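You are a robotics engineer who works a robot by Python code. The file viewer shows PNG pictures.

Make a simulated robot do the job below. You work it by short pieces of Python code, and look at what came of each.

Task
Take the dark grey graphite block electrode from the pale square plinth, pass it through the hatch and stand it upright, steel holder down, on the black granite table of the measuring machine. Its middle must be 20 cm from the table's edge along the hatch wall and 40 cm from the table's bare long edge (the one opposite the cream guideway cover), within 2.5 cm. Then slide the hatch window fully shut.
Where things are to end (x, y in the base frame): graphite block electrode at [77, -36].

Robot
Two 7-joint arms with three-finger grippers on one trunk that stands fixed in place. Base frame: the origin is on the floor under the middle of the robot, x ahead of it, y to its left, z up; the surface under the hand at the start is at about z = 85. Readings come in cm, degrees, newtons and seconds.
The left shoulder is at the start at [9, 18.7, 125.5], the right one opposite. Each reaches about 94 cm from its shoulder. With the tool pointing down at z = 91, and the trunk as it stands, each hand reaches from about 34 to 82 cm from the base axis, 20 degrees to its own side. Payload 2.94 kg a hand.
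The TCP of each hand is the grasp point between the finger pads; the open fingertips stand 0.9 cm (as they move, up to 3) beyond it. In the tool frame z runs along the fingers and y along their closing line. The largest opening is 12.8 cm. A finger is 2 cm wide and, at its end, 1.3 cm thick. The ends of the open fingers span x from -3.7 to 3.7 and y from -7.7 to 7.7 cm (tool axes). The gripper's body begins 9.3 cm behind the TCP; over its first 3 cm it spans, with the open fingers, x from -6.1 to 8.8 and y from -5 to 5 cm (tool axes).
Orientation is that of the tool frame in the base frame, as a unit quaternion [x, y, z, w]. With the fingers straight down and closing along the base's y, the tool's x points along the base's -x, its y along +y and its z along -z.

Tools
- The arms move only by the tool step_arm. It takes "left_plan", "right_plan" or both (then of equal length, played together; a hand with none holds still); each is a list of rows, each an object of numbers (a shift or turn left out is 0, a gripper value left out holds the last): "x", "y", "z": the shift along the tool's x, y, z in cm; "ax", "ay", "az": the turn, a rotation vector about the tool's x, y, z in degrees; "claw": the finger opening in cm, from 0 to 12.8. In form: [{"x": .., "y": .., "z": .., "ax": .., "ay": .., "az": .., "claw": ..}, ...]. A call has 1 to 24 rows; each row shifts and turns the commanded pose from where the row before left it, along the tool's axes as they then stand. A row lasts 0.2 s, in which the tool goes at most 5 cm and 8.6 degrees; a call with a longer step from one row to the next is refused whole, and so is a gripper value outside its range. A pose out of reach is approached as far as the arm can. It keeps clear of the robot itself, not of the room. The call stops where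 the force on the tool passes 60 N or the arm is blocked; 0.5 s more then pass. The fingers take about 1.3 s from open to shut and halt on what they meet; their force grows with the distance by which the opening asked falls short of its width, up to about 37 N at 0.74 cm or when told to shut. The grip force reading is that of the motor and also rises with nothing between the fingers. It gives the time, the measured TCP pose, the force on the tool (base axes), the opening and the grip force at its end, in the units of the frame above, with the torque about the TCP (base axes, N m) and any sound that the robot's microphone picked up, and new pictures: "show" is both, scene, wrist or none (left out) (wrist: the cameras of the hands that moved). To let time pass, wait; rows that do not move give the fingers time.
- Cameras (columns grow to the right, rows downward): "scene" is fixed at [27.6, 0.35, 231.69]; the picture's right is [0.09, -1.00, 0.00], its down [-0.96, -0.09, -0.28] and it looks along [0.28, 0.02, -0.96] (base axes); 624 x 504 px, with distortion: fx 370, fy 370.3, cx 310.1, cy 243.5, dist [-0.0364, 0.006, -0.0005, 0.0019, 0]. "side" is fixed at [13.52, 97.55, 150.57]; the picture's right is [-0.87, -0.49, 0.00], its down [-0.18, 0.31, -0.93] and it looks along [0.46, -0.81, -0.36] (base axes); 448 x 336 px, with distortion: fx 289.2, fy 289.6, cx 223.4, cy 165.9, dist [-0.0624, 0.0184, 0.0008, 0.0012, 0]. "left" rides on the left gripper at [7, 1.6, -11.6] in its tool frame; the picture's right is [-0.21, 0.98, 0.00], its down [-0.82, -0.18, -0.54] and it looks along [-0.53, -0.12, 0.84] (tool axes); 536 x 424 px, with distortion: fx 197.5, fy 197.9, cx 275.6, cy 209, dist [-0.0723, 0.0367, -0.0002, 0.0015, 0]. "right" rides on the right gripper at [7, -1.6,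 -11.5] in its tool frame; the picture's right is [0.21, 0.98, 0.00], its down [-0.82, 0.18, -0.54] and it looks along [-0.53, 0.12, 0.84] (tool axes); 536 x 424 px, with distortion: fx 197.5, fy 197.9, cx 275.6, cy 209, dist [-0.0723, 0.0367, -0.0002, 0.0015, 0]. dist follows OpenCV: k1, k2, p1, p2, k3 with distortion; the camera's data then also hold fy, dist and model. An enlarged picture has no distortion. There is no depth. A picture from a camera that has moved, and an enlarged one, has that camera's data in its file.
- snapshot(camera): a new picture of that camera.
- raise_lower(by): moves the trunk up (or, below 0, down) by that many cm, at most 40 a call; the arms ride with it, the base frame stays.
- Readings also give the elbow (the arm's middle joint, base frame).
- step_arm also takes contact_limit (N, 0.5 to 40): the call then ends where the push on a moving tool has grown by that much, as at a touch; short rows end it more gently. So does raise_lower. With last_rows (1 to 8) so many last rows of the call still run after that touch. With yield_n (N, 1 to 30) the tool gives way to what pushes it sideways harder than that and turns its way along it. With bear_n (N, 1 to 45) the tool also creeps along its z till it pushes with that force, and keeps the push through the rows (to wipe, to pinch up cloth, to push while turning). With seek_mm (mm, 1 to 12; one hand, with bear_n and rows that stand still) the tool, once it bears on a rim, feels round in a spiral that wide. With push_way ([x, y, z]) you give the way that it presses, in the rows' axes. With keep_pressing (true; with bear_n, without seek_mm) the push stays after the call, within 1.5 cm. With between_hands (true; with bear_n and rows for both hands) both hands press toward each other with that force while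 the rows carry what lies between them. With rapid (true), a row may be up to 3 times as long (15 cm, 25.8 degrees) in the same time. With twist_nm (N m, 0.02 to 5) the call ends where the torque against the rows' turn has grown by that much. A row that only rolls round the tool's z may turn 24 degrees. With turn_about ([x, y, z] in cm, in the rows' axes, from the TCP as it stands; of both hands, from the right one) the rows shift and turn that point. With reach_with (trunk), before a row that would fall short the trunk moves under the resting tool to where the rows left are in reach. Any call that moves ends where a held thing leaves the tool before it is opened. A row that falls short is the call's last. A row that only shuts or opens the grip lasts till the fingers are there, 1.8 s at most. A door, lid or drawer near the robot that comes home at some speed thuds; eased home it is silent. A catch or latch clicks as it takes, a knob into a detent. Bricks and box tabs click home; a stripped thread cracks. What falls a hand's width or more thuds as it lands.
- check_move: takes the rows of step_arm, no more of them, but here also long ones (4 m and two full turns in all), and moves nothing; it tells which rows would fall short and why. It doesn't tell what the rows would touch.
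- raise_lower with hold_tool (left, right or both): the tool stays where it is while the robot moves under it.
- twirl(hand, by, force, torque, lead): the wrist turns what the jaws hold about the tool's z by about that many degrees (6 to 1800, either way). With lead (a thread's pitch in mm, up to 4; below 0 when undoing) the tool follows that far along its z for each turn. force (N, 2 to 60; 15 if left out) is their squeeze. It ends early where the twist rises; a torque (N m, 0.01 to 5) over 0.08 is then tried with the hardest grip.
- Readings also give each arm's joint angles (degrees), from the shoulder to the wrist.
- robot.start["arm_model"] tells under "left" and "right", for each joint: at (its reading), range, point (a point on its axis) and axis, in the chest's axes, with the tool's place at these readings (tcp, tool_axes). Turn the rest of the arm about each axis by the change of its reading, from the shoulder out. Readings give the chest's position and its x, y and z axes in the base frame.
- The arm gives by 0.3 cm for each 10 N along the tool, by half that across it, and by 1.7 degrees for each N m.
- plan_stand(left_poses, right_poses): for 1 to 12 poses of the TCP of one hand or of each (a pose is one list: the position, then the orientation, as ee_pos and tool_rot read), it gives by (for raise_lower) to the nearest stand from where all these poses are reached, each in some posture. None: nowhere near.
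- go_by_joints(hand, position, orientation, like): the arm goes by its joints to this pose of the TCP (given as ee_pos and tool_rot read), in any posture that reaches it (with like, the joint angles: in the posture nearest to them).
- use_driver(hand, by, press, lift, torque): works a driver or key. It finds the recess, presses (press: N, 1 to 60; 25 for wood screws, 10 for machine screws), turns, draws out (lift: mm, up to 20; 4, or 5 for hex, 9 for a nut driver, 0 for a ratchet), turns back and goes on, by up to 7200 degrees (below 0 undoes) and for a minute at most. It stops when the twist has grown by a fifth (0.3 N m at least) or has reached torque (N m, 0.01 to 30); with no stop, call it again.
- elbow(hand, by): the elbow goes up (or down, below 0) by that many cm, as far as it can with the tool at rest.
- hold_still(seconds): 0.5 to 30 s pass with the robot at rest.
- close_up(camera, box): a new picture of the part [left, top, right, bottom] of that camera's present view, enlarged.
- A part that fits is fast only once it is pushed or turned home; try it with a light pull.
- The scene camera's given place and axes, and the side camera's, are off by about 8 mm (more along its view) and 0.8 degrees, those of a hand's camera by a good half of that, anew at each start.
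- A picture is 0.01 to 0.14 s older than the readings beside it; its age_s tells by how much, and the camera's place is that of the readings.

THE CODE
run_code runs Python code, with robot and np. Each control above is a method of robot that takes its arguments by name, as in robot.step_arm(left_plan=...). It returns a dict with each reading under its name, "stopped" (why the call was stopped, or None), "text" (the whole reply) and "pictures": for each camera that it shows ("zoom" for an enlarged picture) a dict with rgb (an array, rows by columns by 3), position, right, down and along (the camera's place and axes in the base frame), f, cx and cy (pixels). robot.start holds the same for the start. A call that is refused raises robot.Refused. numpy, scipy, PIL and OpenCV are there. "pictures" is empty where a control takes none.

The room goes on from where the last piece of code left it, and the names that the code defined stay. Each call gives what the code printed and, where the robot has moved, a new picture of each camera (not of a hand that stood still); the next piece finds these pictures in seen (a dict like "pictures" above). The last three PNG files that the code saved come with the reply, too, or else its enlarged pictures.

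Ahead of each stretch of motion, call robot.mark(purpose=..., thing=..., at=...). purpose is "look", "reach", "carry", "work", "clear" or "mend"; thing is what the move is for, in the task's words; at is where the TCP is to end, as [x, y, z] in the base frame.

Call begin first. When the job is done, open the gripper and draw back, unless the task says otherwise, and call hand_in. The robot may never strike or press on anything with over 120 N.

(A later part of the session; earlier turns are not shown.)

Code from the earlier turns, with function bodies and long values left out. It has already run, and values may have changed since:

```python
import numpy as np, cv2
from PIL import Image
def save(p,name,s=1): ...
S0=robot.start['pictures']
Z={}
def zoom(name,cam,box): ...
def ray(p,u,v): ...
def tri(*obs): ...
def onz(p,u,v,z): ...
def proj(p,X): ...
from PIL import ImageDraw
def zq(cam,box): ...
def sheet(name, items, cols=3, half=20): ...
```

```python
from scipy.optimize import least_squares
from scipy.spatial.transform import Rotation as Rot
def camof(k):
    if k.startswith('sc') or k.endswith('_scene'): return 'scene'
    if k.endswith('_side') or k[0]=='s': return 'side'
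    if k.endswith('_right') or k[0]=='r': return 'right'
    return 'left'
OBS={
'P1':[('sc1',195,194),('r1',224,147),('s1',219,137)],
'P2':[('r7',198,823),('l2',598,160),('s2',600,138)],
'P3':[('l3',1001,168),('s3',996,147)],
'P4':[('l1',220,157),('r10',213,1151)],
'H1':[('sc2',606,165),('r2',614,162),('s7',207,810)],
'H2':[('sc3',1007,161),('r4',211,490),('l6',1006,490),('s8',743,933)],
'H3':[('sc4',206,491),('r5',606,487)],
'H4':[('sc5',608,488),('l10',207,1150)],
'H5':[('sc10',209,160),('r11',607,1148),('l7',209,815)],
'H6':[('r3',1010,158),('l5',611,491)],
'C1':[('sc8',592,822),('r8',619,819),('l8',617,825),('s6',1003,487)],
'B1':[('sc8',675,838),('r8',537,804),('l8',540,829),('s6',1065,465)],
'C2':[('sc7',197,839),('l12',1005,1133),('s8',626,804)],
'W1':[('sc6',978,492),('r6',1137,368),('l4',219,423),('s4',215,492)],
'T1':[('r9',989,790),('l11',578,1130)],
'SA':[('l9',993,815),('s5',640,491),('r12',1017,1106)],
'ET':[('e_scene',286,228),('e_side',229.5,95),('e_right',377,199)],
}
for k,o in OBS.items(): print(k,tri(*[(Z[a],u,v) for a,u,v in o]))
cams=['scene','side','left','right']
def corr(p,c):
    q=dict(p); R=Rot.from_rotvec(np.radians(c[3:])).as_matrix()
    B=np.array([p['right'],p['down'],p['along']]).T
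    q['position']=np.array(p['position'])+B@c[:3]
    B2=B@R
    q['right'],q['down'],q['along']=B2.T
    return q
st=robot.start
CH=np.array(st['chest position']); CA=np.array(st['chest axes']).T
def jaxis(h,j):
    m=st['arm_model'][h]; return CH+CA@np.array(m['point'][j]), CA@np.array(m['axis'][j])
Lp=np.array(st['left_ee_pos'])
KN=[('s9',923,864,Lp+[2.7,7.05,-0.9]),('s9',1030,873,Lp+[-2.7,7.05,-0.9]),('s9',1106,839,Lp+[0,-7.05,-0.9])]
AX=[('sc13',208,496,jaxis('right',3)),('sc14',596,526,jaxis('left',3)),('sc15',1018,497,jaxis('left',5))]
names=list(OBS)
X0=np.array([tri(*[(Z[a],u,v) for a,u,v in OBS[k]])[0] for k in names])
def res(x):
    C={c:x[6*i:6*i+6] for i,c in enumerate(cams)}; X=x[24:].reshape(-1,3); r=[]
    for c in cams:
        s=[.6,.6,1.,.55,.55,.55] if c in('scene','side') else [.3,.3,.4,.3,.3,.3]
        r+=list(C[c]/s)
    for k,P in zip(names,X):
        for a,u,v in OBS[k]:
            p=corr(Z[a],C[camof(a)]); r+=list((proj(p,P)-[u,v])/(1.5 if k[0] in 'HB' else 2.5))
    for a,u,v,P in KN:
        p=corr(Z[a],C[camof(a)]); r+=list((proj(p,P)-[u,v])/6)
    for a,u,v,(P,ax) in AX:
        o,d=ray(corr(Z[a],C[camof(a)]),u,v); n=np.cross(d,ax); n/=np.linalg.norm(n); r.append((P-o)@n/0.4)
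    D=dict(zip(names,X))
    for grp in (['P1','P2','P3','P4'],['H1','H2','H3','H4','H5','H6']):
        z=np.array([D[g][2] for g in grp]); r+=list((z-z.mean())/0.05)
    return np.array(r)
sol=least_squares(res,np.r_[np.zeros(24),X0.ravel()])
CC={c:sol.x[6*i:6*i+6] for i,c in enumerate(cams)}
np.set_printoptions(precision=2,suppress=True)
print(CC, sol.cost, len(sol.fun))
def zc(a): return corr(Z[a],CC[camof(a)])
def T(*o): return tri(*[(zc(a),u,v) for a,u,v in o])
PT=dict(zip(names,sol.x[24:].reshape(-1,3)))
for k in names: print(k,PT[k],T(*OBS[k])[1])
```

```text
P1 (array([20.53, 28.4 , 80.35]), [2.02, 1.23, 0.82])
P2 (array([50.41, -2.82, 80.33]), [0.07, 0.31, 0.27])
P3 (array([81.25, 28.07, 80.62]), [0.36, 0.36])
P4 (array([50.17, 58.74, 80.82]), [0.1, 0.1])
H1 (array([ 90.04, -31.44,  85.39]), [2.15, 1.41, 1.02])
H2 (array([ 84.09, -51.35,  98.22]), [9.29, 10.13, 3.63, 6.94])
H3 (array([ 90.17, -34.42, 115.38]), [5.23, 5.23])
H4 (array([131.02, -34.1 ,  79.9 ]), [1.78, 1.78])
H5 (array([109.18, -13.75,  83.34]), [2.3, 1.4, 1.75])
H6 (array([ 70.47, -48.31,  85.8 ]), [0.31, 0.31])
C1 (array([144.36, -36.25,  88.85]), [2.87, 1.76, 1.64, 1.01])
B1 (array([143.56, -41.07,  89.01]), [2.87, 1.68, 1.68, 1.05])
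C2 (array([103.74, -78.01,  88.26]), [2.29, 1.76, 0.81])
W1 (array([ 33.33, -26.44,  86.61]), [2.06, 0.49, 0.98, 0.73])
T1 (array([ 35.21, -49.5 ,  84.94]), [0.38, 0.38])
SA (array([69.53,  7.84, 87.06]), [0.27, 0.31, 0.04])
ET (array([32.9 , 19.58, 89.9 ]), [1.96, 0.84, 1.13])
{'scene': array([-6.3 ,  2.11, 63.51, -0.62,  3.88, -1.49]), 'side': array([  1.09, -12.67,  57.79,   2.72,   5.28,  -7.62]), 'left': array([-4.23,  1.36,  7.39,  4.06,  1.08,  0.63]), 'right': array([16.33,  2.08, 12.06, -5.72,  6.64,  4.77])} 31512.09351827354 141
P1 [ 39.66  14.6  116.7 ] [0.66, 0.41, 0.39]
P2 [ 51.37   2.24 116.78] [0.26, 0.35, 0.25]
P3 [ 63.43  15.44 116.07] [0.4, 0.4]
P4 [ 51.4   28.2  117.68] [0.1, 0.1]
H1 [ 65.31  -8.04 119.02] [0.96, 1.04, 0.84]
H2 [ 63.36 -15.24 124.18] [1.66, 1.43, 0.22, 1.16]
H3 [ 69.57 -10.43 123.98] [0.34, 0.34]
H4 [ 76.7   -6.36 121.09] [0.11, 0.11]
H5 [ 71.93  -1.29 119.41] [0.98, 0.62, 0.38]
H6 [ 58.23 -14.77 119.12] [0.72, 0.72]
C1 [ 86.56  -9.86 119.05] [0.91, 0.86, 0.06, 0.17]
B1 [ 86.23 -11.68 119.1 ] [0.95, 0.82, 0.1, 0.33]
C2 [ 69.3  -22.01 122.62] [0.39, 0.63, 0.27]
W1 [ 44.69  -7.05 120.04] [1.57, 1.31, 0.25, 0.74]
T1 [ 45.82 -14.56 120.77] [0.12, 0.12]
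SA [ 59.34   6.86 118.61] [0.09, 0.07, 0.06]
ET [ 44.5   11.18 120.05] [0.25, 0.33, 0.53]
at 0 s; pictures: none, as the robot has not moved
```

```python
for a,u,v in [('sc3',1007,161),('r4',211,490),('l6',1006,490),('s8',743,933),('sc4',206,491),('r5',606,487),('sc5',608,488),('l10',207,1150)]:
    print(a,onz(Z[a],u,v,85))
OBS['H2']=[('sc3',1007,161),('l6',1006,490),('s8',743,933)]
OBS['H3']=[('sc4',206,491),('r4',211,490)]
OBS['H4']=[('sc5',608,488),('l10',207,1150),('r5',606,487)]
X0=np.array([tri(*[(Z[a],u,v) for a,u,v in OBS[k]])[0] for k in names])
sol=least_squares(res,np.r_[np.zeros(24),X0.ravel()])
CC={c:sol.x[6*i:6*i+6] for i,c in enumerate(cams)}
print(CC, sol.cost, len(sol.fun))
PT=dict(zip(names,sol.x[24:].reshape(-1,3)))
for k in names: print(k,PT[k],T(*OBS[k])[1])
print(sol.fun[-19:])
```

```text
sc3 [ 92.4 -67.7  85. ]
r4 [106.21 -48.37  85.  ]
l6 [ 87.9  -66.38  85.  ]
s8 [ 89.33 -67.86  85.  ]
sc4 [110.71 -49.85  85.  ]
r5 [123.83 -30.72  85.  ]
sc5 [129.1  -31.93  85.  ]
l10 [123.39 -31.45  85.  ]
{'scene': array([ 0.61,  0.99,  1.46, -1.03, -0.06, -0.35]), 'side': array([ 0.24,  0.26,  0.33, -0.13,  0.03, -0.59]), 'left': array([ 0.01, -0.02,  0.12, -0.08, -0.08, -0.38]), 'right': array([-0.07, -0.28, -0.37,  0.04, -0.45, -0.02])} 11.773655131740473 141
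P1 [19.17 27.63 79.84] [0.01, 0.01, 0.01]
P2 [50.27 -3.31 79.82] [0.01, 0.01, 0.01]
P3 [81.13 27.82 79.84] [0.03, 0.03]
P4 [50.13 58.82 79.84] [0.0, 0.0]
H1 [ 88.61 -31.76  84.78] [0.01, 0.01, 0.01]
H2 [ 88.7  -67.19  84.77] [0.01, 0.01, 0.01]
H3 [106.38 -49.41  84.77] [0.01, 0.01]
H4 [124.08 -31.65  84.78] [0.01, 0.0, 0.01]
H5 [106.32 -13.98  84.78] [0.02, 0.01, 0.02]
H6 [ 70.97 -49.51  84.78] [0.02, 0.02]
C1 [142.57 -36.04  88.53] [0.08, 0.06, 0.03, 0.02]
B1 [141.78 -40.81  88.72] [0.03, 0.04, 0.02, 0.03]
C2 [102.12 -76.92  88.38] [0.03, 0.04, 0.06]
W1 [ 32.42 -27.2   85.95] [0.03, 0.02, 0.01, 0.03]
T1 [ 35.1  -50.32  84.63] [0.01, 0.01]
SA [69.53  7.48 86.39] [0.03, 0.04, 0.02]
ET [31.64 18.92 89.4 ] [0.04, 0.03, 0.04]
[ 0.54  0.27  0.29  0.21  0.37  0.19  0.48  0.94 -0.65  0.11 -0.24  0.1
  0.03  0.16 -0.19 -0.05  0.    0.06  0.02]
at 0 s; pictures: none, as the robot has not moved
```

```python
def big(name,cam,box,s=2):
    p=zq(cam,box); im=Image.fromarray(p['rgb']); im=im.resize((im.width*s,im.height*s),Image.LANCZOS)
    a=np.array(im); 
    q=dict(p); q['f']=p['f']*s; q['cx']=(p['cx']+.5)*s-.5; q['cy']=(p['cy']+.5)*s-.5; q['rgb']=a; Z[name]=q
    Image.fromarray((255*(a/255.)**0.75).astype(np.uint8)).save(name+'.png')
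big('e2_scene','scene',[245,311,280,339])
big('e2_side','side',[268,248,314,283],3)
big('e2_right','right',[428,68,478,108])
```

```text
at 0 s; pictures: e2_scene.png, e2_side.png, e2_right.png
```

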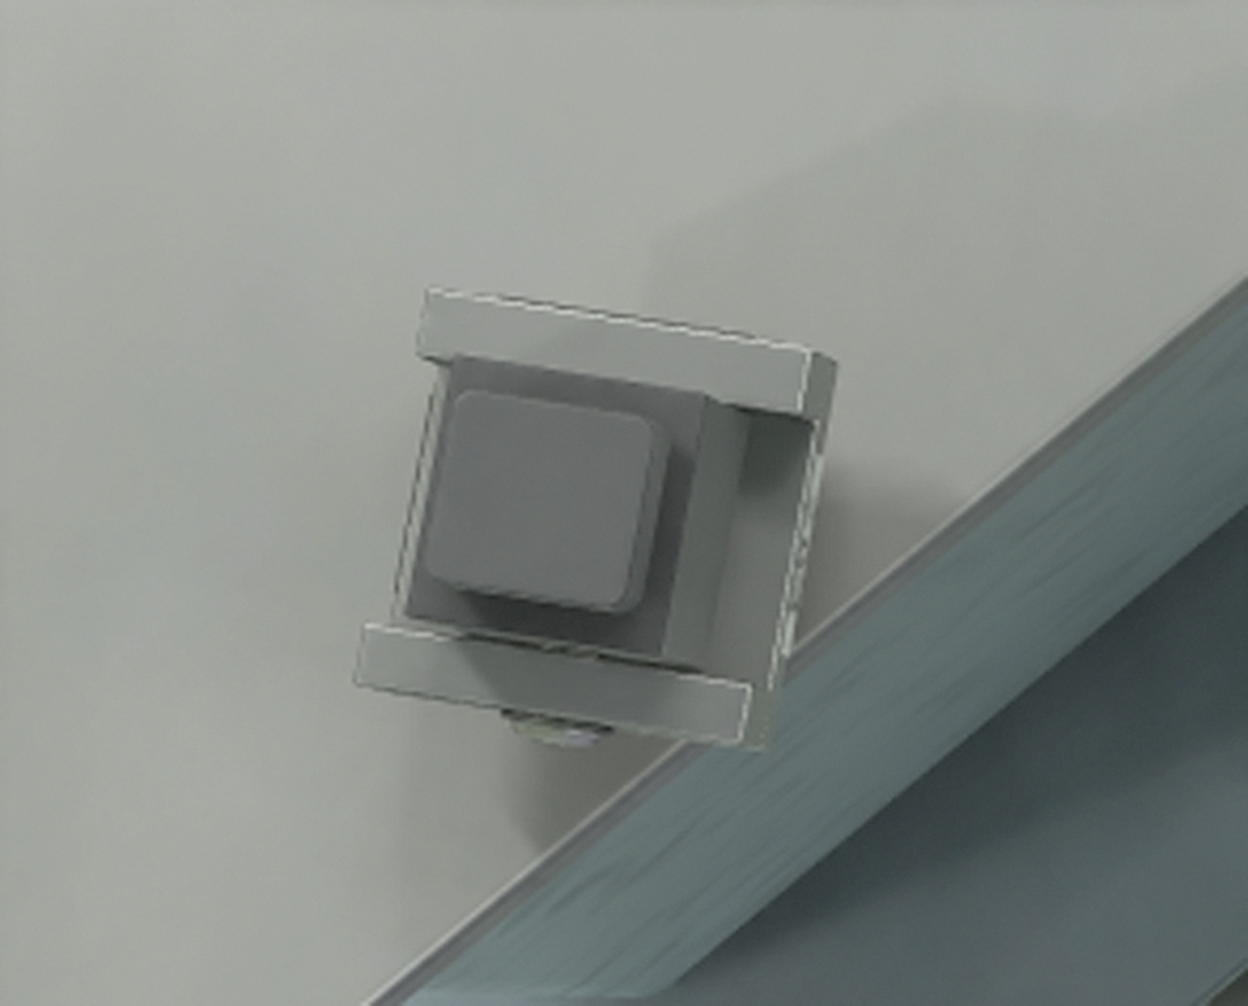

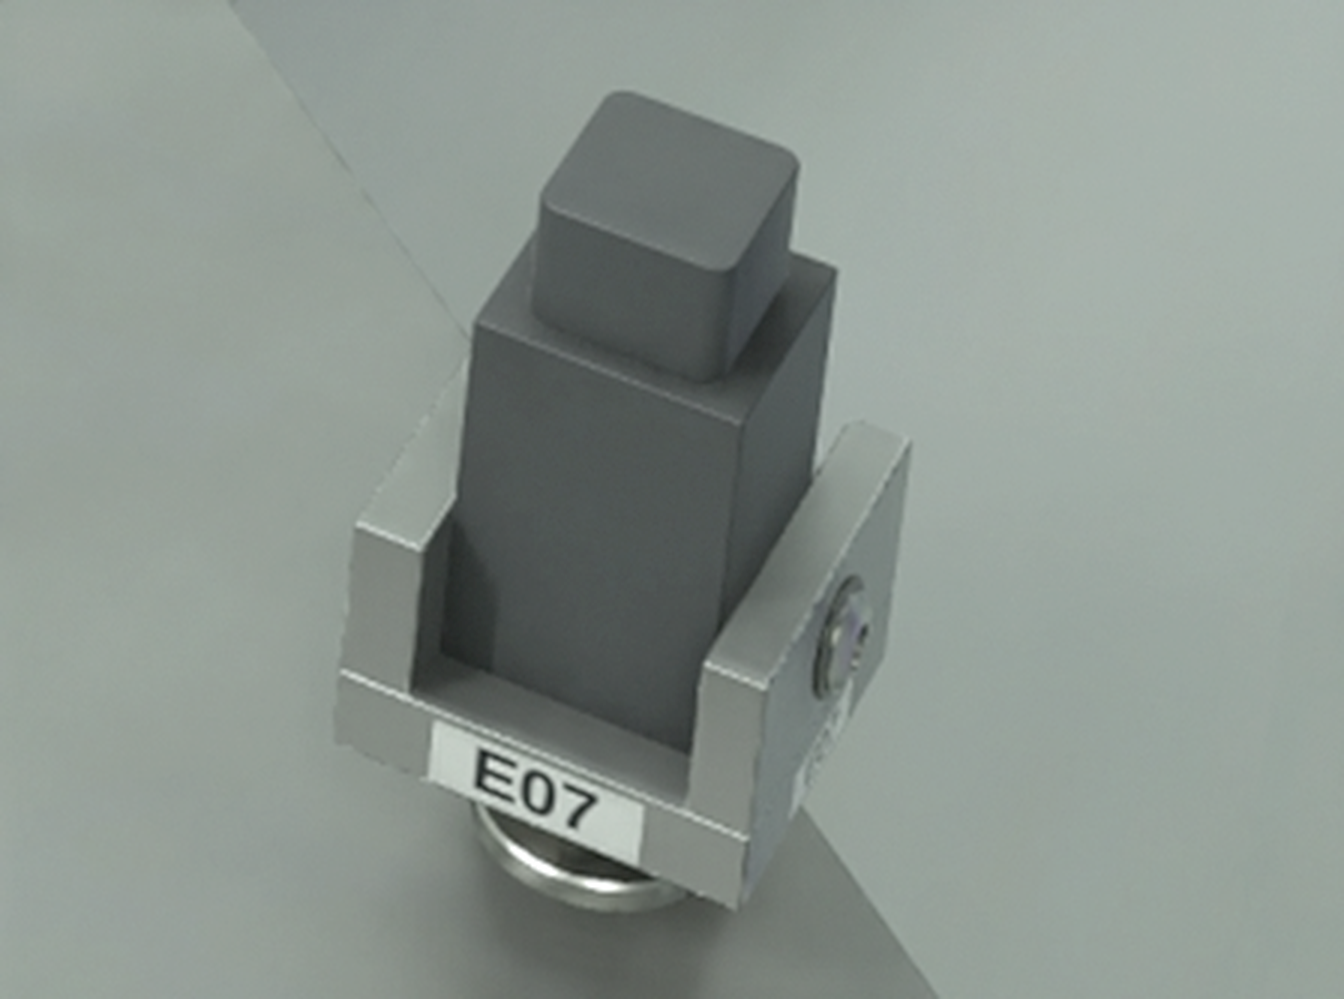

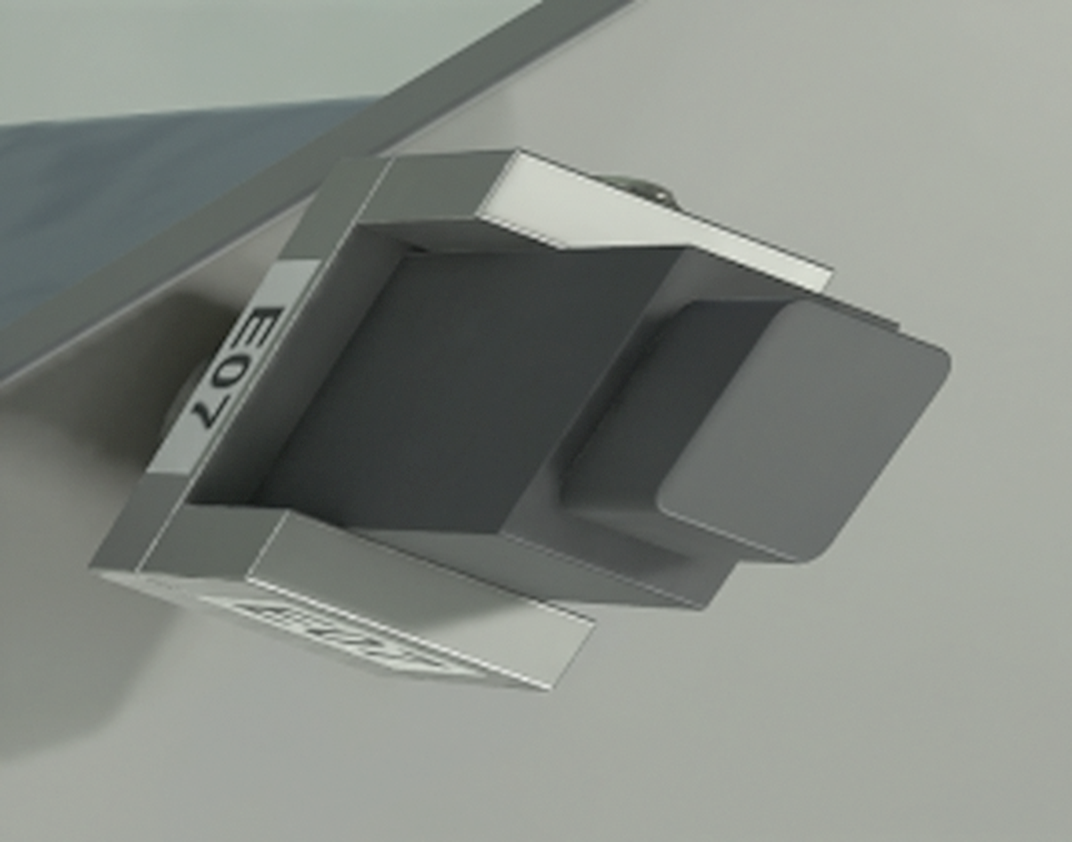

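```python
a,b,c='e2_scene','e2_side','e2_right'
print('holder +x+y',T((a,428,289),(b,357,524),(c,551,689)))
print('holder +x-y',T((a,811,349),(c,248,578)))
print('holder -x-y',T((a,742,743),(b,911,441),(c,518,150)))
print('holder -x+y',T((a,356,683),(b,765,688),(c,834,270)))
print('block +x+y',T((a,457,356),(b,476,322),(c,706,609)))
print('block +x-y',T((a,706,395),(c,499,533)))
print('block -x-y',T((a,663,655),(b,837,268),(c,686,248)))
print('block -x+y',T((a,408,615),(b,740,422),(c,900,325)))
def onvert(a,u,v,xy):
    o,d=ray(zc(a),u,v); t=((np.array(xy)-o[:2])@d[:2])/(d[:2]@d[:2]); return o+t*d
h=T((a,356,683),(b,765,688),(c,834,270))[0]
print('holder base',onvert(b,738,908,h[:2]),onvert(b,748,838,h[:2]))
print('foot',[onz(zc(b),u,v,79.84) for u,v in[(480,845),(540,897),(610,912),(680,900)]])
print('handle top root',T(('h_side',210,72),('h_left',247,358)))
print('handle bot root',T(('h_side',212,261),('h_left',238,162)))
print('handle top bend',T(('h_side',219,88),('h_left',295,291)))
print('handle bot bend',T(('h_side',222,270),('h_left',272,119)))
big('a_side','side',[150,0,374,168],3)
big('a_scene','scene',[200,0,420,250],2)
big('b_scene','scene',[370,220,624,420],2)
```

```text
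holder +x+y (array([34.32, 21.3 , 85.05]), [0.05, 0.03, 0.04])
holder +x-y (array([34.04, 16.29, 84.98]), [0.01, 0.01])
holder -x-y (array([29.01, 16.52, 85.05]), [0.02, 0.01, 0.02])
holder -x+y (array([29.29, 21.57, 85.06]), [0.04, 0.02, 0.04])
block +x+y (array([33.39, 20.45, 87.79]), [0.02, 0.02, 0.01])
block +x-y (array([33.21, 17.24, 87.69]), [0.01, 0.01])
block -x-y (array([29.97, 17.35, 87.79]), [0.02, 0.01, 0.03])
block -x+y (array([30.14, 20.62, 87.81]), [0.03, 0.02, 0.03])
holder base [29.29 21.57 81.87] [29.28 21.57 82.9 ]
foot [array([32.79, 19.88, 79.84]), array([31.89, 20.35, 79.84]), array([31.08, 20.17, 79.84]), array([30.41, 19.55, 79.84])]
handle top root (array([ 71.79,  10.01, 123.79]), [0.08, 0.08])
handle bot root (array([ 71.78,  10.17, 107.87]), [0.05, 0.05])
handle top bend (array([ 69.36,  12.37, 123.33]), [0.02, 0.02])
handle bot bend (array([ 69.37,  12.4 , 108.38]), [0.06, 0.06])
at 0 s; pictures: a_side.png, a_scene.png, b_scene.png
```

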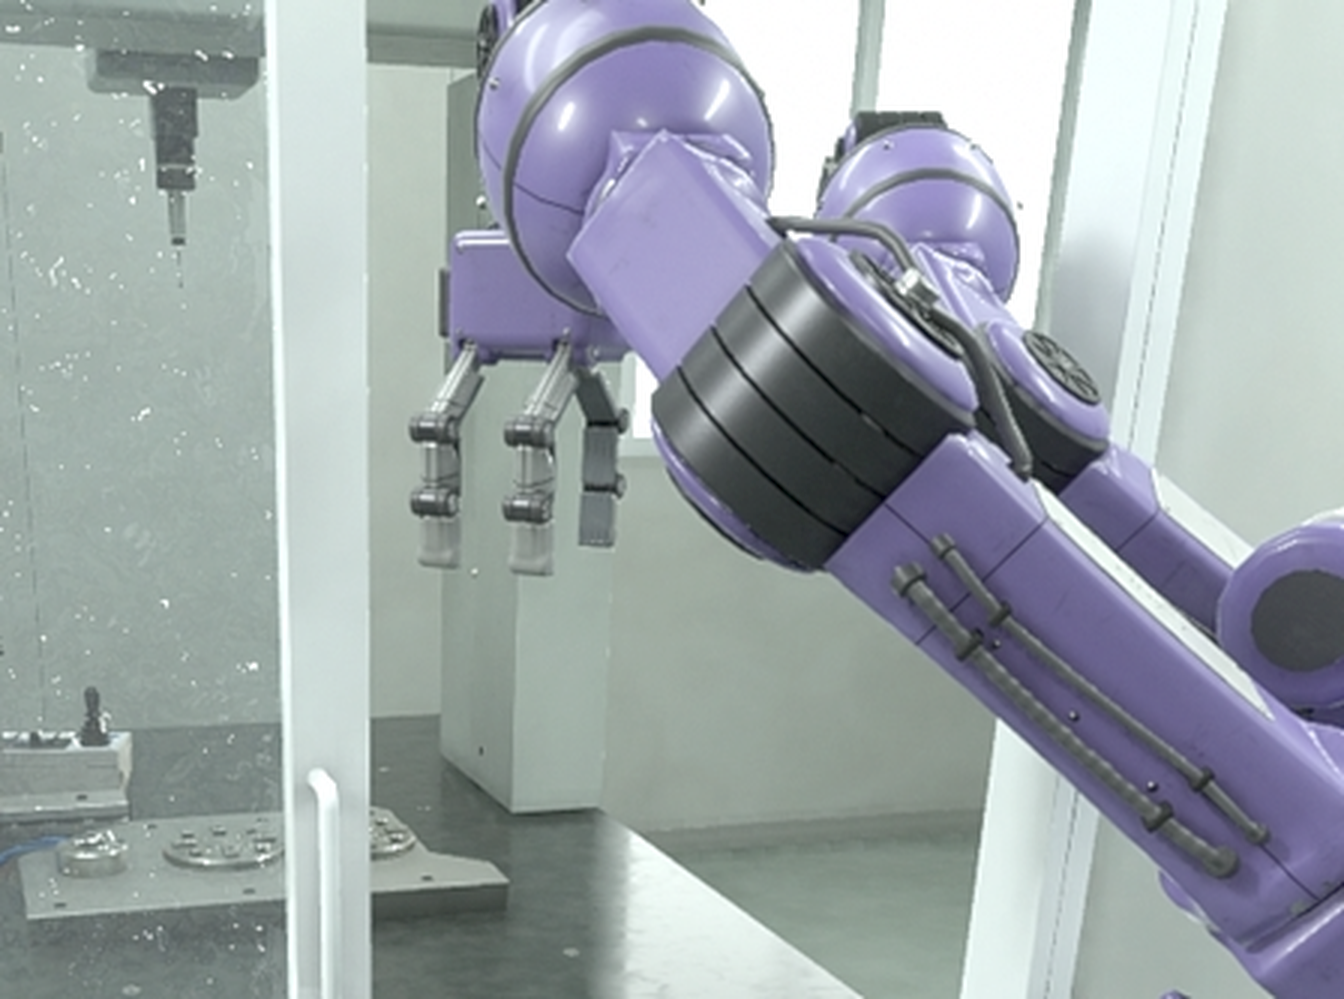

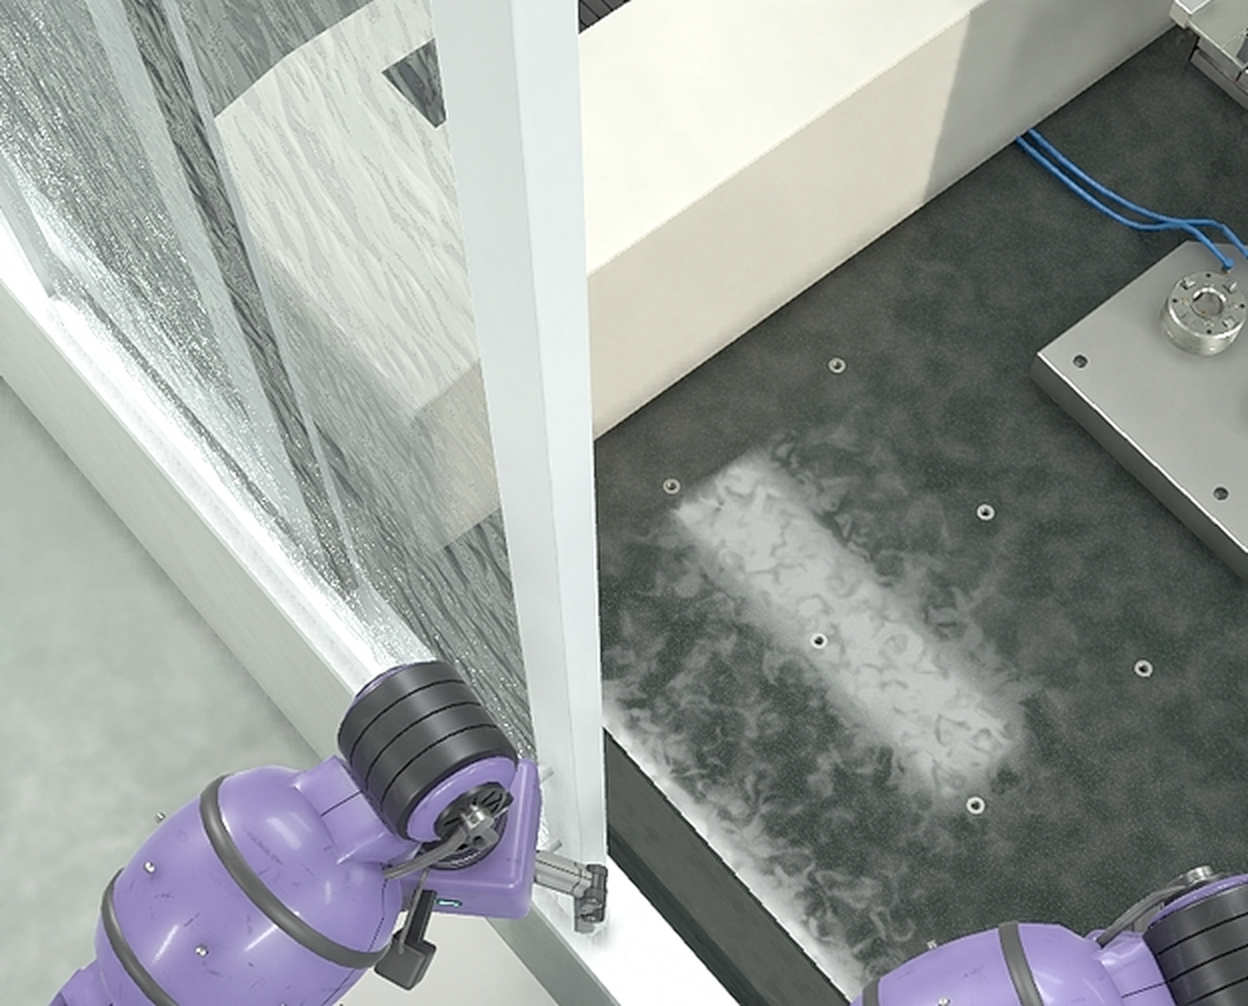

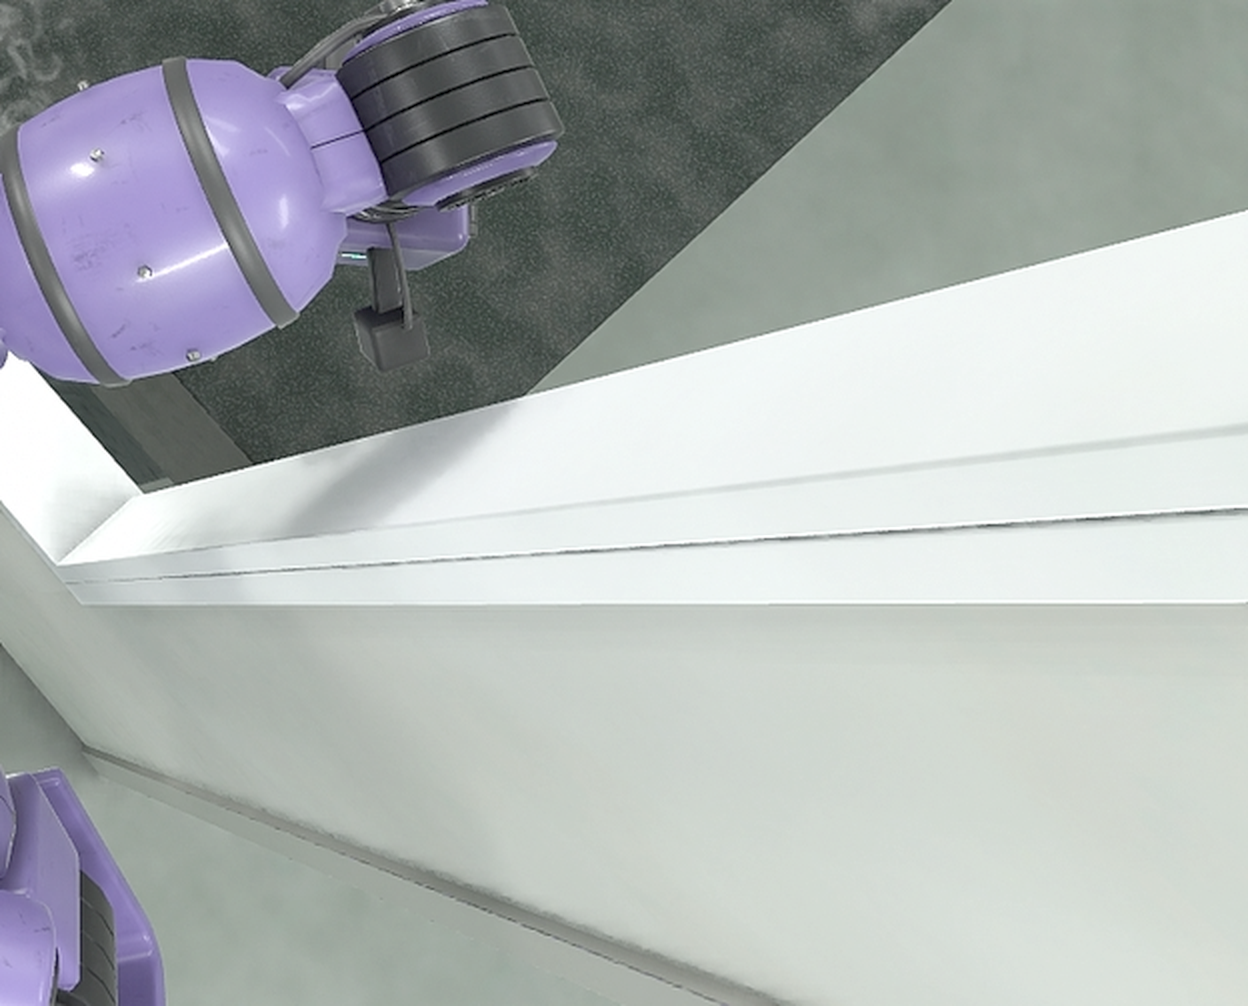

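```python
AM=st['arm_model']
def fk(h,q,CH_=None,CA_=None):
    CH_=CH if CH_ is None else CH_; CA_=CA if CA_ is None else CA_
    m=AM[h]; R=np.eye(3); t=np.zeros(3); pts=[]; axs=[]
    for j in range(7):
        p=np.array(m['point'][j]); a=np.array(m['axis'][j]); a=a/np.linalg.norm(a)
        pts.append(R@p+t); axs.append(R@a)
        th=np.radians(q[j]-m['at'][j]); K=np.array([[0,-a[2],a[1]],[a[2],0,-a[0]],[-a[1],a[0],0]])
        Rj=np.eye(3)+np.sin(th)*K+(1-np.cos(th))*K@K
        t=R@(p-Rj@p)+t; R=R@Rj
    P=CH_+CA_@(R@np.array(m['tcp'])+t); Rt=CA_@R@np.array(m['tool_axes']).T
    return P,Rt,CH_+np.array(pts)@CA_.T,np.array(axs)@CA_.T
for h in('left','right'):
    P,Rt,pts,_=fk(h,st[h+'_joint angles']); print(P,Rt,pts,sep='\n')
    print('zero',fk(h,[0,0,0,2,0,0,0])[:3])
def ik(h,P,R,q0,it=100):
    q=np.array(q0,float); rg=np.array(AM[h]['range'])
    for i in range(it):
        p,Rt,pts,axs=fk(h,q)
        e=np.r_[(P-p)/30,Rot.from_matrix(R@Rt.T).as_rotvec()]
        if np.linalg.norm(e)<1e-3: return q,True
        J=np.vstack([np.cross(axs,p-pts).T/30,axs.T])
        if np.linalg.norm(e)>.4: e*=.4/np.linalg.norm(e)
        for k in range(3):
            dq=np.degrees(J.T@np.linalg.solve(J@J.T+1e-3*np.eye(6),e))
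            bad=((q>=rg[:,1])&(dq>0))|((q<=rg[:,0])&(dq<0))
            if not bad.any(): break
            J[:,bad]=0
        q=np.clip(q+dq,rg[:,0],rg[:,1])
    return q,False
def ori(yaw,tilt,roll=0):
    # fingers down, then tilted outward toward bearing 'yaw'
    R0=np.diag([-1.,1,-1])
    return Rot.from_euler('z',yaw,degrees=True).as_matrix()@Rot.from_euler('y',-tilt,degrees=True).as_matrix()@R0@Rot.from_euler('z',roll,degrees=True).as_matrix()
def un(P): P=np.array(P); return np.stack([(P[...,0]+P[...,1])/2**.5,(P[...,0]-P[...,1])/2**.5,P[...,2]],-1)
def xy(u,n,z): return np.array([(u+n)/2**.5,(u-n)/2**.5,z])
def sols(h,P,R,N=150):
    rg=np.array(AM[h]['range']); out=[]; rs=np.random.RandomState(0)
    for i in range(N):
        q,ok=ik(h,np.array(P,float),R,rs.uniform(rg[:,0],rg[:,1]),60)
        if ok and all(np.abs(q-o).max()>15 for o in out): out.append(q)
    out.sort(key=lambda q:(q[5]>0,q[2]))
    for q in out: print(q.round(0),'elbow',fk(h,q)[2][3].round(0))
    return out
print('pick'); _=sols('right',[31.66,18.5,84.5],ori(87,25))
print('place'); _=sols('right',[77,-36,89.5],ori(-45,25))
```

```text
[ 54.93  11.8  140.02]
[[-1.  0.  0.]
 [ 0.  1. -0.]
 [-0. -0. -1.]]
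[[  6.35  12.5  122.39]
 [  8.92  18.59 125.48]
 [ 16.04  23.72 131.99]
 [ 33.9   32.92 147.96]
 [ 41.69  27.68 154.07]
 [ 54.92  11.81 163.82]
 [ 54.93  11.81 158.31]]
zero (array([-32.02,  19.81,  36.69]), array([[-0.92,  0.  , -0.4 ],
       [ 0.  ,  1.  ,  0.  ],
       [ 0.4 ,  0.  , -0.92]]), array([[  6.35,  12.5 , 122.39],
       [  6.35,  19.79, 122.39],
       [  1.68,  19.81, 112.52],
       [ -6.4 ,  19.8 ,  88.15],
       [-13.53,  19.8 ,  79.52],
       [-22.59,  19.81,  58.54],
       [-24.78,  19.81,  53.48]]))
[ 48.81 -28.01 137.68]
[[-1.  0.  0.]
 [ 0.  1.  0.]
 [-0.  0. -1.]]
[[  6.35 -12.62 122.39]
 [  8.82 -18.7  125.58]
 [ 16.16 -12.9  131.22]
 [ 34.38  -1.98 145.63]
 [ 40.41  -9.15 151.78]
 [ 48.81 -28.05 161.48]
 [ 48.8  -28.04 155.98]]
zero (array([-32.02, -19.92,  36.69]), array([[-0.92,  0.  , -0.4 ],
       [ 0.  ,  1.  ,  0.  ],
       [ 0.4 ,  0.  , -0.92]]), array([[  6.35, -12.62, 122.39],
       [  6.34, -19.92, 122.4 ],
       [  1.67, -19.92, 112.53],
       [ -6.41, -19.93,  88.16],
       [-13.54, -19.93,  79.53],
       [-22.59, -19.93,  58.55],
       [-24.77, -19.92,  53.5 ]]))
pick
[ 156.   -5. -140.  121.  -24.  -24.  163.] elbow [ 33.   5. 140.]
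[ 147.    5. -134.  121.    3.  -21.  126.] elbow [ 38.  -1. 138.]
[ 137.   13. -127.  121.   28.  -25.   92.] elbow [ 42.  -6. 134.]
[ 128.   19. -119.  122.   41.  -32.   72.] elbow [ 45. -11. 130.]
[ 111.   26. -105.  122.   50.  -47.   49.] elbow [ 46. -18. 121.]
[ 91.  29. -87. 122.  50. -65.  31.] elbow [ 43. -23. 110.]
[ 74.  25. -72. 122.  46. -79.  18.] elbow [ 37. -24. 100.]
[ 53.  14. -55. 121.  35. -96.  -2.] elbow [ 27. -21.  91.]
[  41.    3.  -45.  121.   24. -105.  -18.] elbow [ 18. -16.  87.]
[  29.  -10.  -37.  120.    9. -111.  -37.] elbow [ 10. -10.  87.]
[  19.  -23.  -33.  120.   -5. -111.  -55.] elbow [ 4. -3. 90.]
[ 168.  -21. -147.  120.  136.   36.   17.] elbow [ 24.  12. 139.]
[ 159.  -10. -142.  120.  147.   27.   -4.] elbow [ 30.   7. 140.]
[ 153.   -2. -138.  121.  163.   23.  -28.] elbow [ 35.   3. 139.]
[ 138.   12. -128.  121. -155.   24.  -84.] elbow [ 42.  -6. 135.]
[ 121.   23. -113.  122. -134.   39. -120.] elbow [ 46. -14. 126.]
[  85.   28.  -82.  122. -131.   70. -153.] elbow [ 41. -24. 106.]
[  63.   20.  -62.  122. -139.   88. -172.] elbow [ 32. -23.  95.]
[  48.   10.  -50.  121. -149.  100.  172.] elbow [ 23. -20.  89.]
[  35.   -4.  -41.  121. -164.  109.  152.] elbow [ 14. -13.  87.]
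place
[ 125.   49. -146.   63.  113.  -38.   78.] elbow [ 43. -31. 131.]
[ 116.   57. -122.   64.   93.  -49.   82.] elbow [ 42. -36. 128.]
[ 109.   59. -107.   64.   83.  -56.   82.] elbow [ 41. -38. 125.]
[ 98.  60. -85.  64.  71. -65.  80.] elbow [ 40. -40. 121.]
[ 86.  57. -60.  64.  56. -75.  74.] elbow [ 38. -40. 116.]
[ 79.  52. -43.  64.  45. -81.  69.] elbow [ 38. -39. 112.]
[ 71.  39. -13.  63.  21. -90.  55.] elbow [ 37. -34. 105.]
[ 72.  23.  15.  63.  -8. -92.  38.] elbow [ 38. -26. 101.]
[ 80.   8.  46.  64. -37. -85.  20.] elbow [ 39. -17. 103.]
[ 93.  -0.  76.  64. -60. -72.   8.] elbow [ 42. -11. 109.]
[112.   1. 114.  64. -88. -53.   2.] elbow [ 44.  -9. 118.]
[ 120.    6.  131.   64. -104.  -43.    3.] elbow [ 45. -10. 123.]
[ 125.   49. -147.   63.  -66.   37. -102.] elbow [ 43. -31. 132.]
[ 120.   54. -131.   64.  -81.   45.  -98.] elbow [ 42. -34. 129.]
[ 108.   59. -106.   64.  -98.   56.  -98.] elbow [ 41. -38. 125.]
[  96.   60.  -81.   64. -112.   67. -101.] elbow [ 39. -40. 120.]
[  87.   58.  -63.   64. -122.   74. -105.] elbow [ 38. -40. 116.]
[  80.   54.  -46.   64. -133.   80. -110.] elbow [ 38. -39. 113.]
[  73.   43.  -21.   63. -152.   88. -121.] elbow [ 37. -36. 107.]
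[  73.   18.   24.   63.  163.   91. -148.] elbow [ 38. -23. 101.]
[  80.    8.   46.   64.  143.   85. -160.] elbow [ 39. -17. 103.]
[  90.    1.   69.   64.  125.   76. -169.] elbow [ 41. -12. 107.]
[ 125.   13.  147.   63.   57.   34. -171.] elbow [ 45. -13. 127.]
at 0 s; pictures: none, as the robot has not moved
```

```python
for c in cams: Z['0_'+c]=S0[c]
print('head left end',T(('0_scene',237,382),('0_side',370,103)))
print('head cam',T(('0_scene',301,424),('0_side',403,82)))
print('jamb top seen',onvert('b_scene',1247,428,PT['W1'][:2]))
print('sash top seen',onvert('a_scene',510,0,PT['SA'][:2]))
print('jamb back',un(T(('sc6',1104,380),('r6',895,565),('s4',113,402))[0]), un(PT['W1']),un(PT['SA']))
print('sash back',un(onz(zc('r12'),957,1135,86.4)))
print('stile left',un(T(('l9',1105,883),('s5',514,508))[0]))
def quat(R): return Rot.from_matrix(R).as_quat().round(5).tolist()
def pose(P,R): return [float(x) for x in P]+quat(R)
for t in (25,35,45,60):
    print(t,robot.plan_stand(left_poses=[pose([77,-36,90],ori(-40,t))]))
print(robot.plan_stand(right_poses=[pose([77,-36,90],ori(-45,25)),pose([31.7,18.5,85],ori(87,25))]))
for c,s in(('scene',2),('side',3)):
    im=Image.fromarray(S0[c]['rgb']); im=im.resize((im.width*s,im.height*s),Image.LANCZOS); d=ImageDraw.Draw(im); p=zc('0_'+c)
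    for h in('left','right'):
        P,Rt,pts,_=fk(h,st[h+'_joint angles'])
        for X,r in [(pts[1],10),(pts[2],5.5),((pts[2]+pts[3])/2,5.5),(pts[3],7.5),(pts[4],5),((pts[4]+pts[5])/2,7),(pts[5],6),(P,1)]:
            uv=(proj(p,X)+.5)*s; rr=r*p['f']/((X-p['position'])@p['along'])*s
            d.ellipse([uv[0]-rr,uv[1]-rr,uv[0]+rr,uv[1]+rr],outline=(255,0,0))
    im.save('ov_'+c+'.png')
```

```text
head left end (array([ 16.81,  15.69, 139.4 ]), [0.19, 0.19])
head cam (array([ 10.07,  -0.01, 143.96]), [0.04, 0.04])
jamb top seen [ 32.68 -27.15 198.42]
sash top seen [ 69.52   7.55 192.46]
jamb back [ 3.76 50.36 86.24] [ 3.7  42.16 85.95] [54.46 43.88 86.39]
sash back [54.45 46.49 86.4 ]
stile left [59.59 43.76 86.46]
25 {'stopped': None, 'text': 'by: None', 'by': None, 'pictures': {}}
35 {'stopped': None, 'text': 'by: None', 'by': None, 'pictures': {}}
45 {'stopped': None, 'text': 'by: None', 'by': None, 'pictures': {}}
60 {'stopped': None, 'text': 'by: -20.0', 'by': -20.0, 'pictures': {}}
{'stopped': None, 'text': 'by: -20.0', 'by': -20.0, 'pictures': {}}
at 0 s; pictures: scene, side, ov_scene.png, ov_side.png
```

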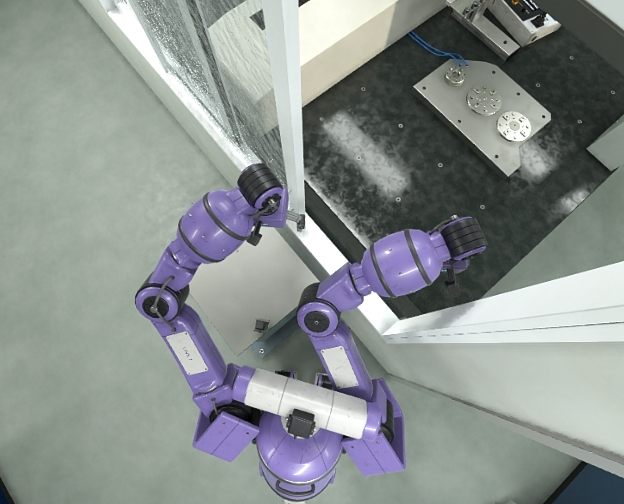

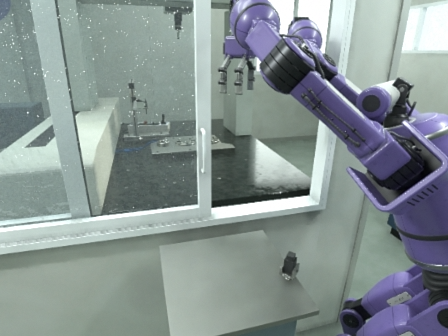

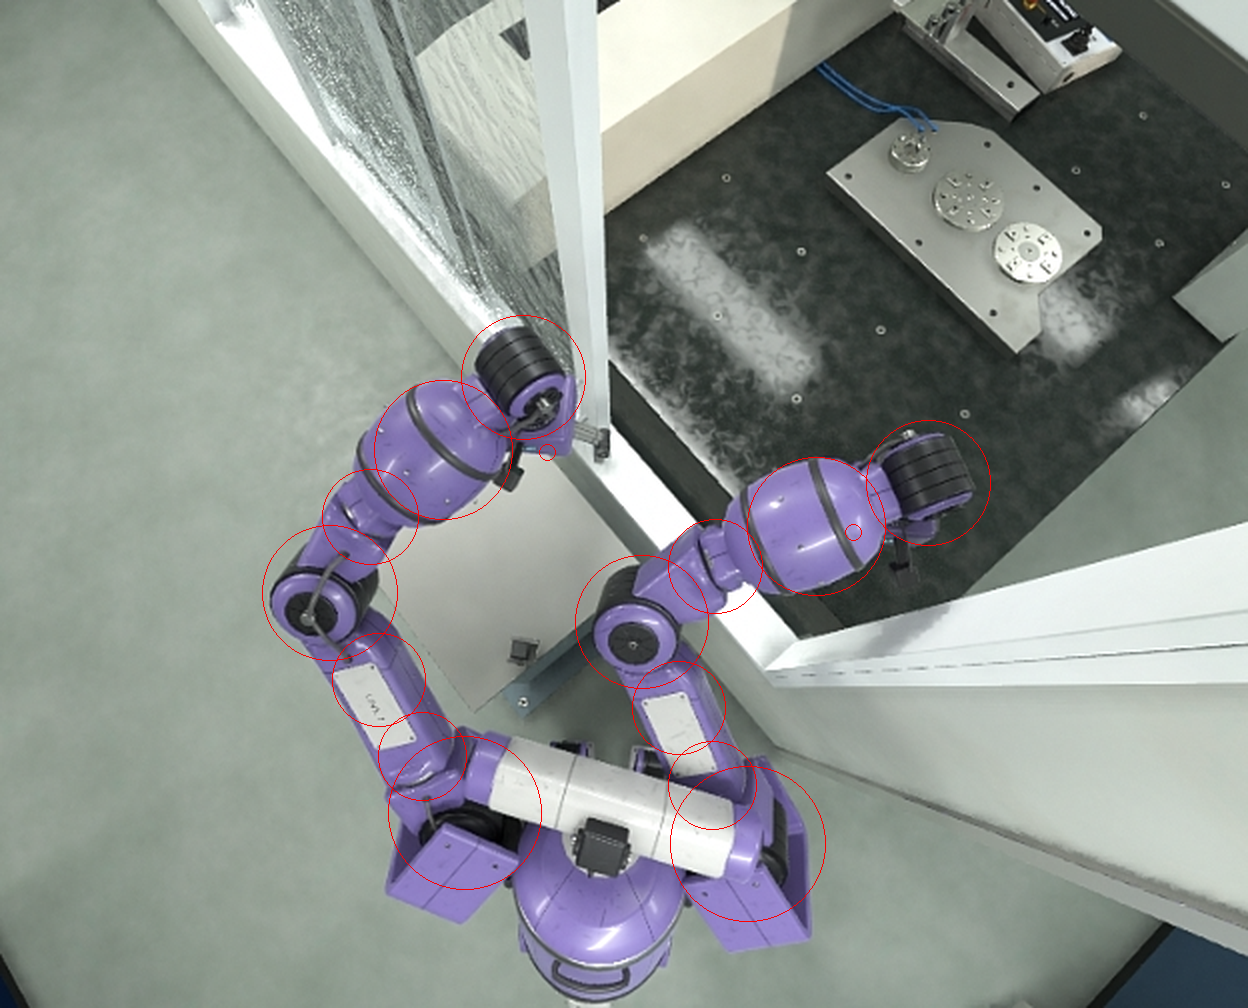

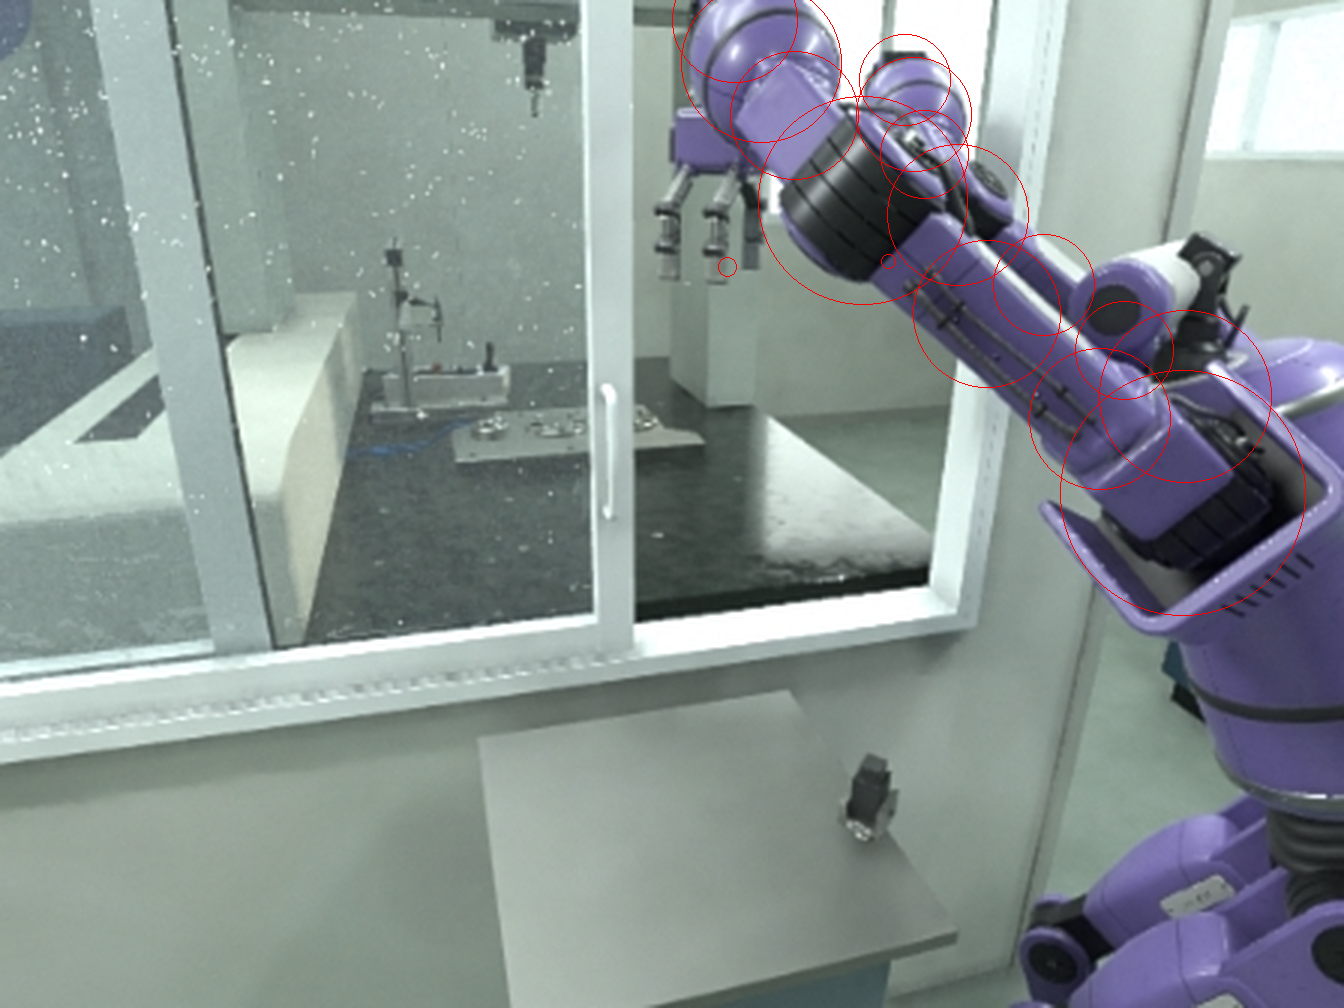

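```python
import time
t0=time.time()
for t in (0,15,25,35):
    print('pick',t,[robot.plan_stand(right_poses=[pose([31.7,18.5,z],ori(87,t,r))])['by'] for z in(85,95) for r in (0,180)],time.time()-t0)
for t in (15,25,35):
    print('place',t,[robot.plan_stand(right_poses=[pose([77,-36,90],ori(y,t))])['by'] for y in(-15,-45)],time.time()-t0)
```

```text
pick 0 [0.0, 0.0, 0.0, 0.0] 0.5004212856292725
pick 15 [0.0, 0.0, 0.0, 0.0] 1.020923376083374
pick 25 [0.0, 0.0, 0.0, 0.0] 1.541344165802002
pick 35 [0.0, 0.0, 0.0, 0.0] 2.0501091480255127
place 15 [-20.0, -20.0] 2.2873079776763916
place 25 [-20.0, -30.0] 2.5294761657714844
place 35 [-10.0, -20.0] 2.7745444774627686
at 0 s; pictures: scene, side
```

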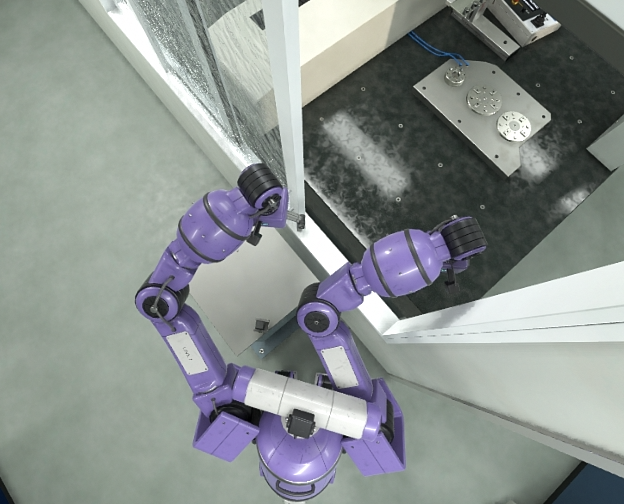

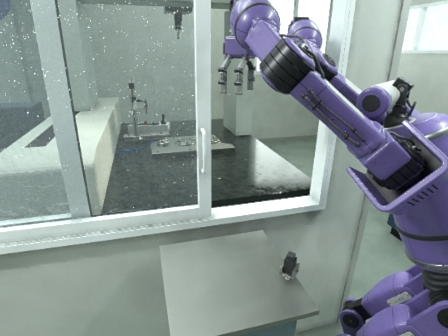

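```python
def cur(r,h): return np.array(r[h+'_ee_pos'],float),Rot.from_quat(r[h+'_tool_rot']).as_matrix()
def rows_from(P,R,poses,claws=None):
    rows=[]
    for i,(P2,R2) in enumerate(poses):
        d=R.T@(np.array(P2,float)-P); rv=np.degrees(Rot.from_matrix(R.T@R2).as_rotvec())
        row=dict(zip(['x','y','z','ax','ay','az'],[round(float(v),4) for v in np.r_[d,rv]]))
        if claws is not None and claws[i] is not None: row['claw']=float(claws[i])
        rows.append(row); P,R=np.array(P2,float),R2
    return rows
P,R=cur(st,'right')
for y,t in[(-45,25),(-15,25),(-15,35),(0,0)]:
    r=robot.check_move(right_plan=rows_from(P,R,[([77,-36,90],ori(y,t))])); print(y,t,{k:v for k,v in r.items()})
r=robot.check_move(right_plan=rows_from(P,R,[([50,-15,105],ori(30,25)),([31.7,13,97],ori(87,25)),([31.7,18.5,85],ori(87,25))])); print(r['text'])
for x in (60,65,70,73,77):
    print(x,[robot.plan_stand(right_poses=[pose([x,y,90],ori(-15,25))])['by'] for y in(-45,-36,-25,-15,0)])
```

```text
-45 25 {'stopped': None, 'text': "right hand would fall short: row 1 (row 1: the arm would meet the robot's body; short by 30.3 cm and 28.0 degrees; another posture of the arm reaches the last pose; with reach_with the robot looks for a place from which the rows are in reach)", 'right hand would fall short': "row 1 (row 1: the arm would meet the robot's body; short by 30.3 cm and 28.0 degrees; another posture of the arm reaches the last pose; with reach_with the robot looks for a place from which the rows are in reach)", 'pictures': {}}
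-15 25 {'stopped': None, 'text': "right hand would fall short: row 1 (row 1: the arm would meet the robot's body; short by 25.6 cm and 13.0 degrees; another posture of the arm reaches the last pose; with reach_with the robot looks for a place from which the rows are in reach)", 'right hand would fall short': "row 1 (row 1: the arm would meet the robot's body; short by 25.6 cm and 13.0 degrees; another posture of the arm reaches the last pose; with reach_with the robot looks for a place from which the rows are in reach)", 'pictures': {}}
-15 35 {'stopped': None, 'text': "right hand would fall short: row 1 (row 1: the arm would meet the robot's body; short by 21.0 cm and 15.0 degrees; another posture of the arm reaches the last pose; with reach_with the robot looks for a place from which the rows are in reach)", 'right hand would fall short': "row 1 (row 1: the arm would meet the robot's body; short by 21.0 cm and 15.0 degrees; another posture of the arm reaches the last pose; with reach_with the robot looks for a place from which the rows are in reach)", 'pictures': {}}
0 0 {'stopped': None, 'text': "right hand would fall short: row 1 (row 1: the arm would meet the robot's body; short by 31.4 cm and 0.0 degrees; another posture of the arm reaches the last pose; with reach_with the robot looks for a place from which the rows are in reach)", 'right hand would fall short': "row 1 (row 1: the arm would meet the robot's body; short by 31.4 cm and 0.0 degrees; another posture of the arm reaches the last pose; with reach_with the robot looks for a place from which the rows are in reach)", 'pictures': {}}
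right hand would fall short: row 1, 2, 3 (row 1: the arm would meet the robot's body; short by 33.3 cm and 37.0 degrees; another posture of the arm reaches the last pose; with reach_with the robot looks for a place from which the rows are in reach)
60 [0.0, 0.0, 0.0, 0.0, 0.0]
65 [0.0, 0.0, 0.0, -10.0, 0.0]
70 [-10.0, 0.0, 0.0, 0.0, -10.0]
73 [-20.0, -10.0, 0.0, 0.0, -10.0]
77 [-20.0, -20.0, -10.0, -10.0, -20.0]
at 0 s; pictures: scene, side
```

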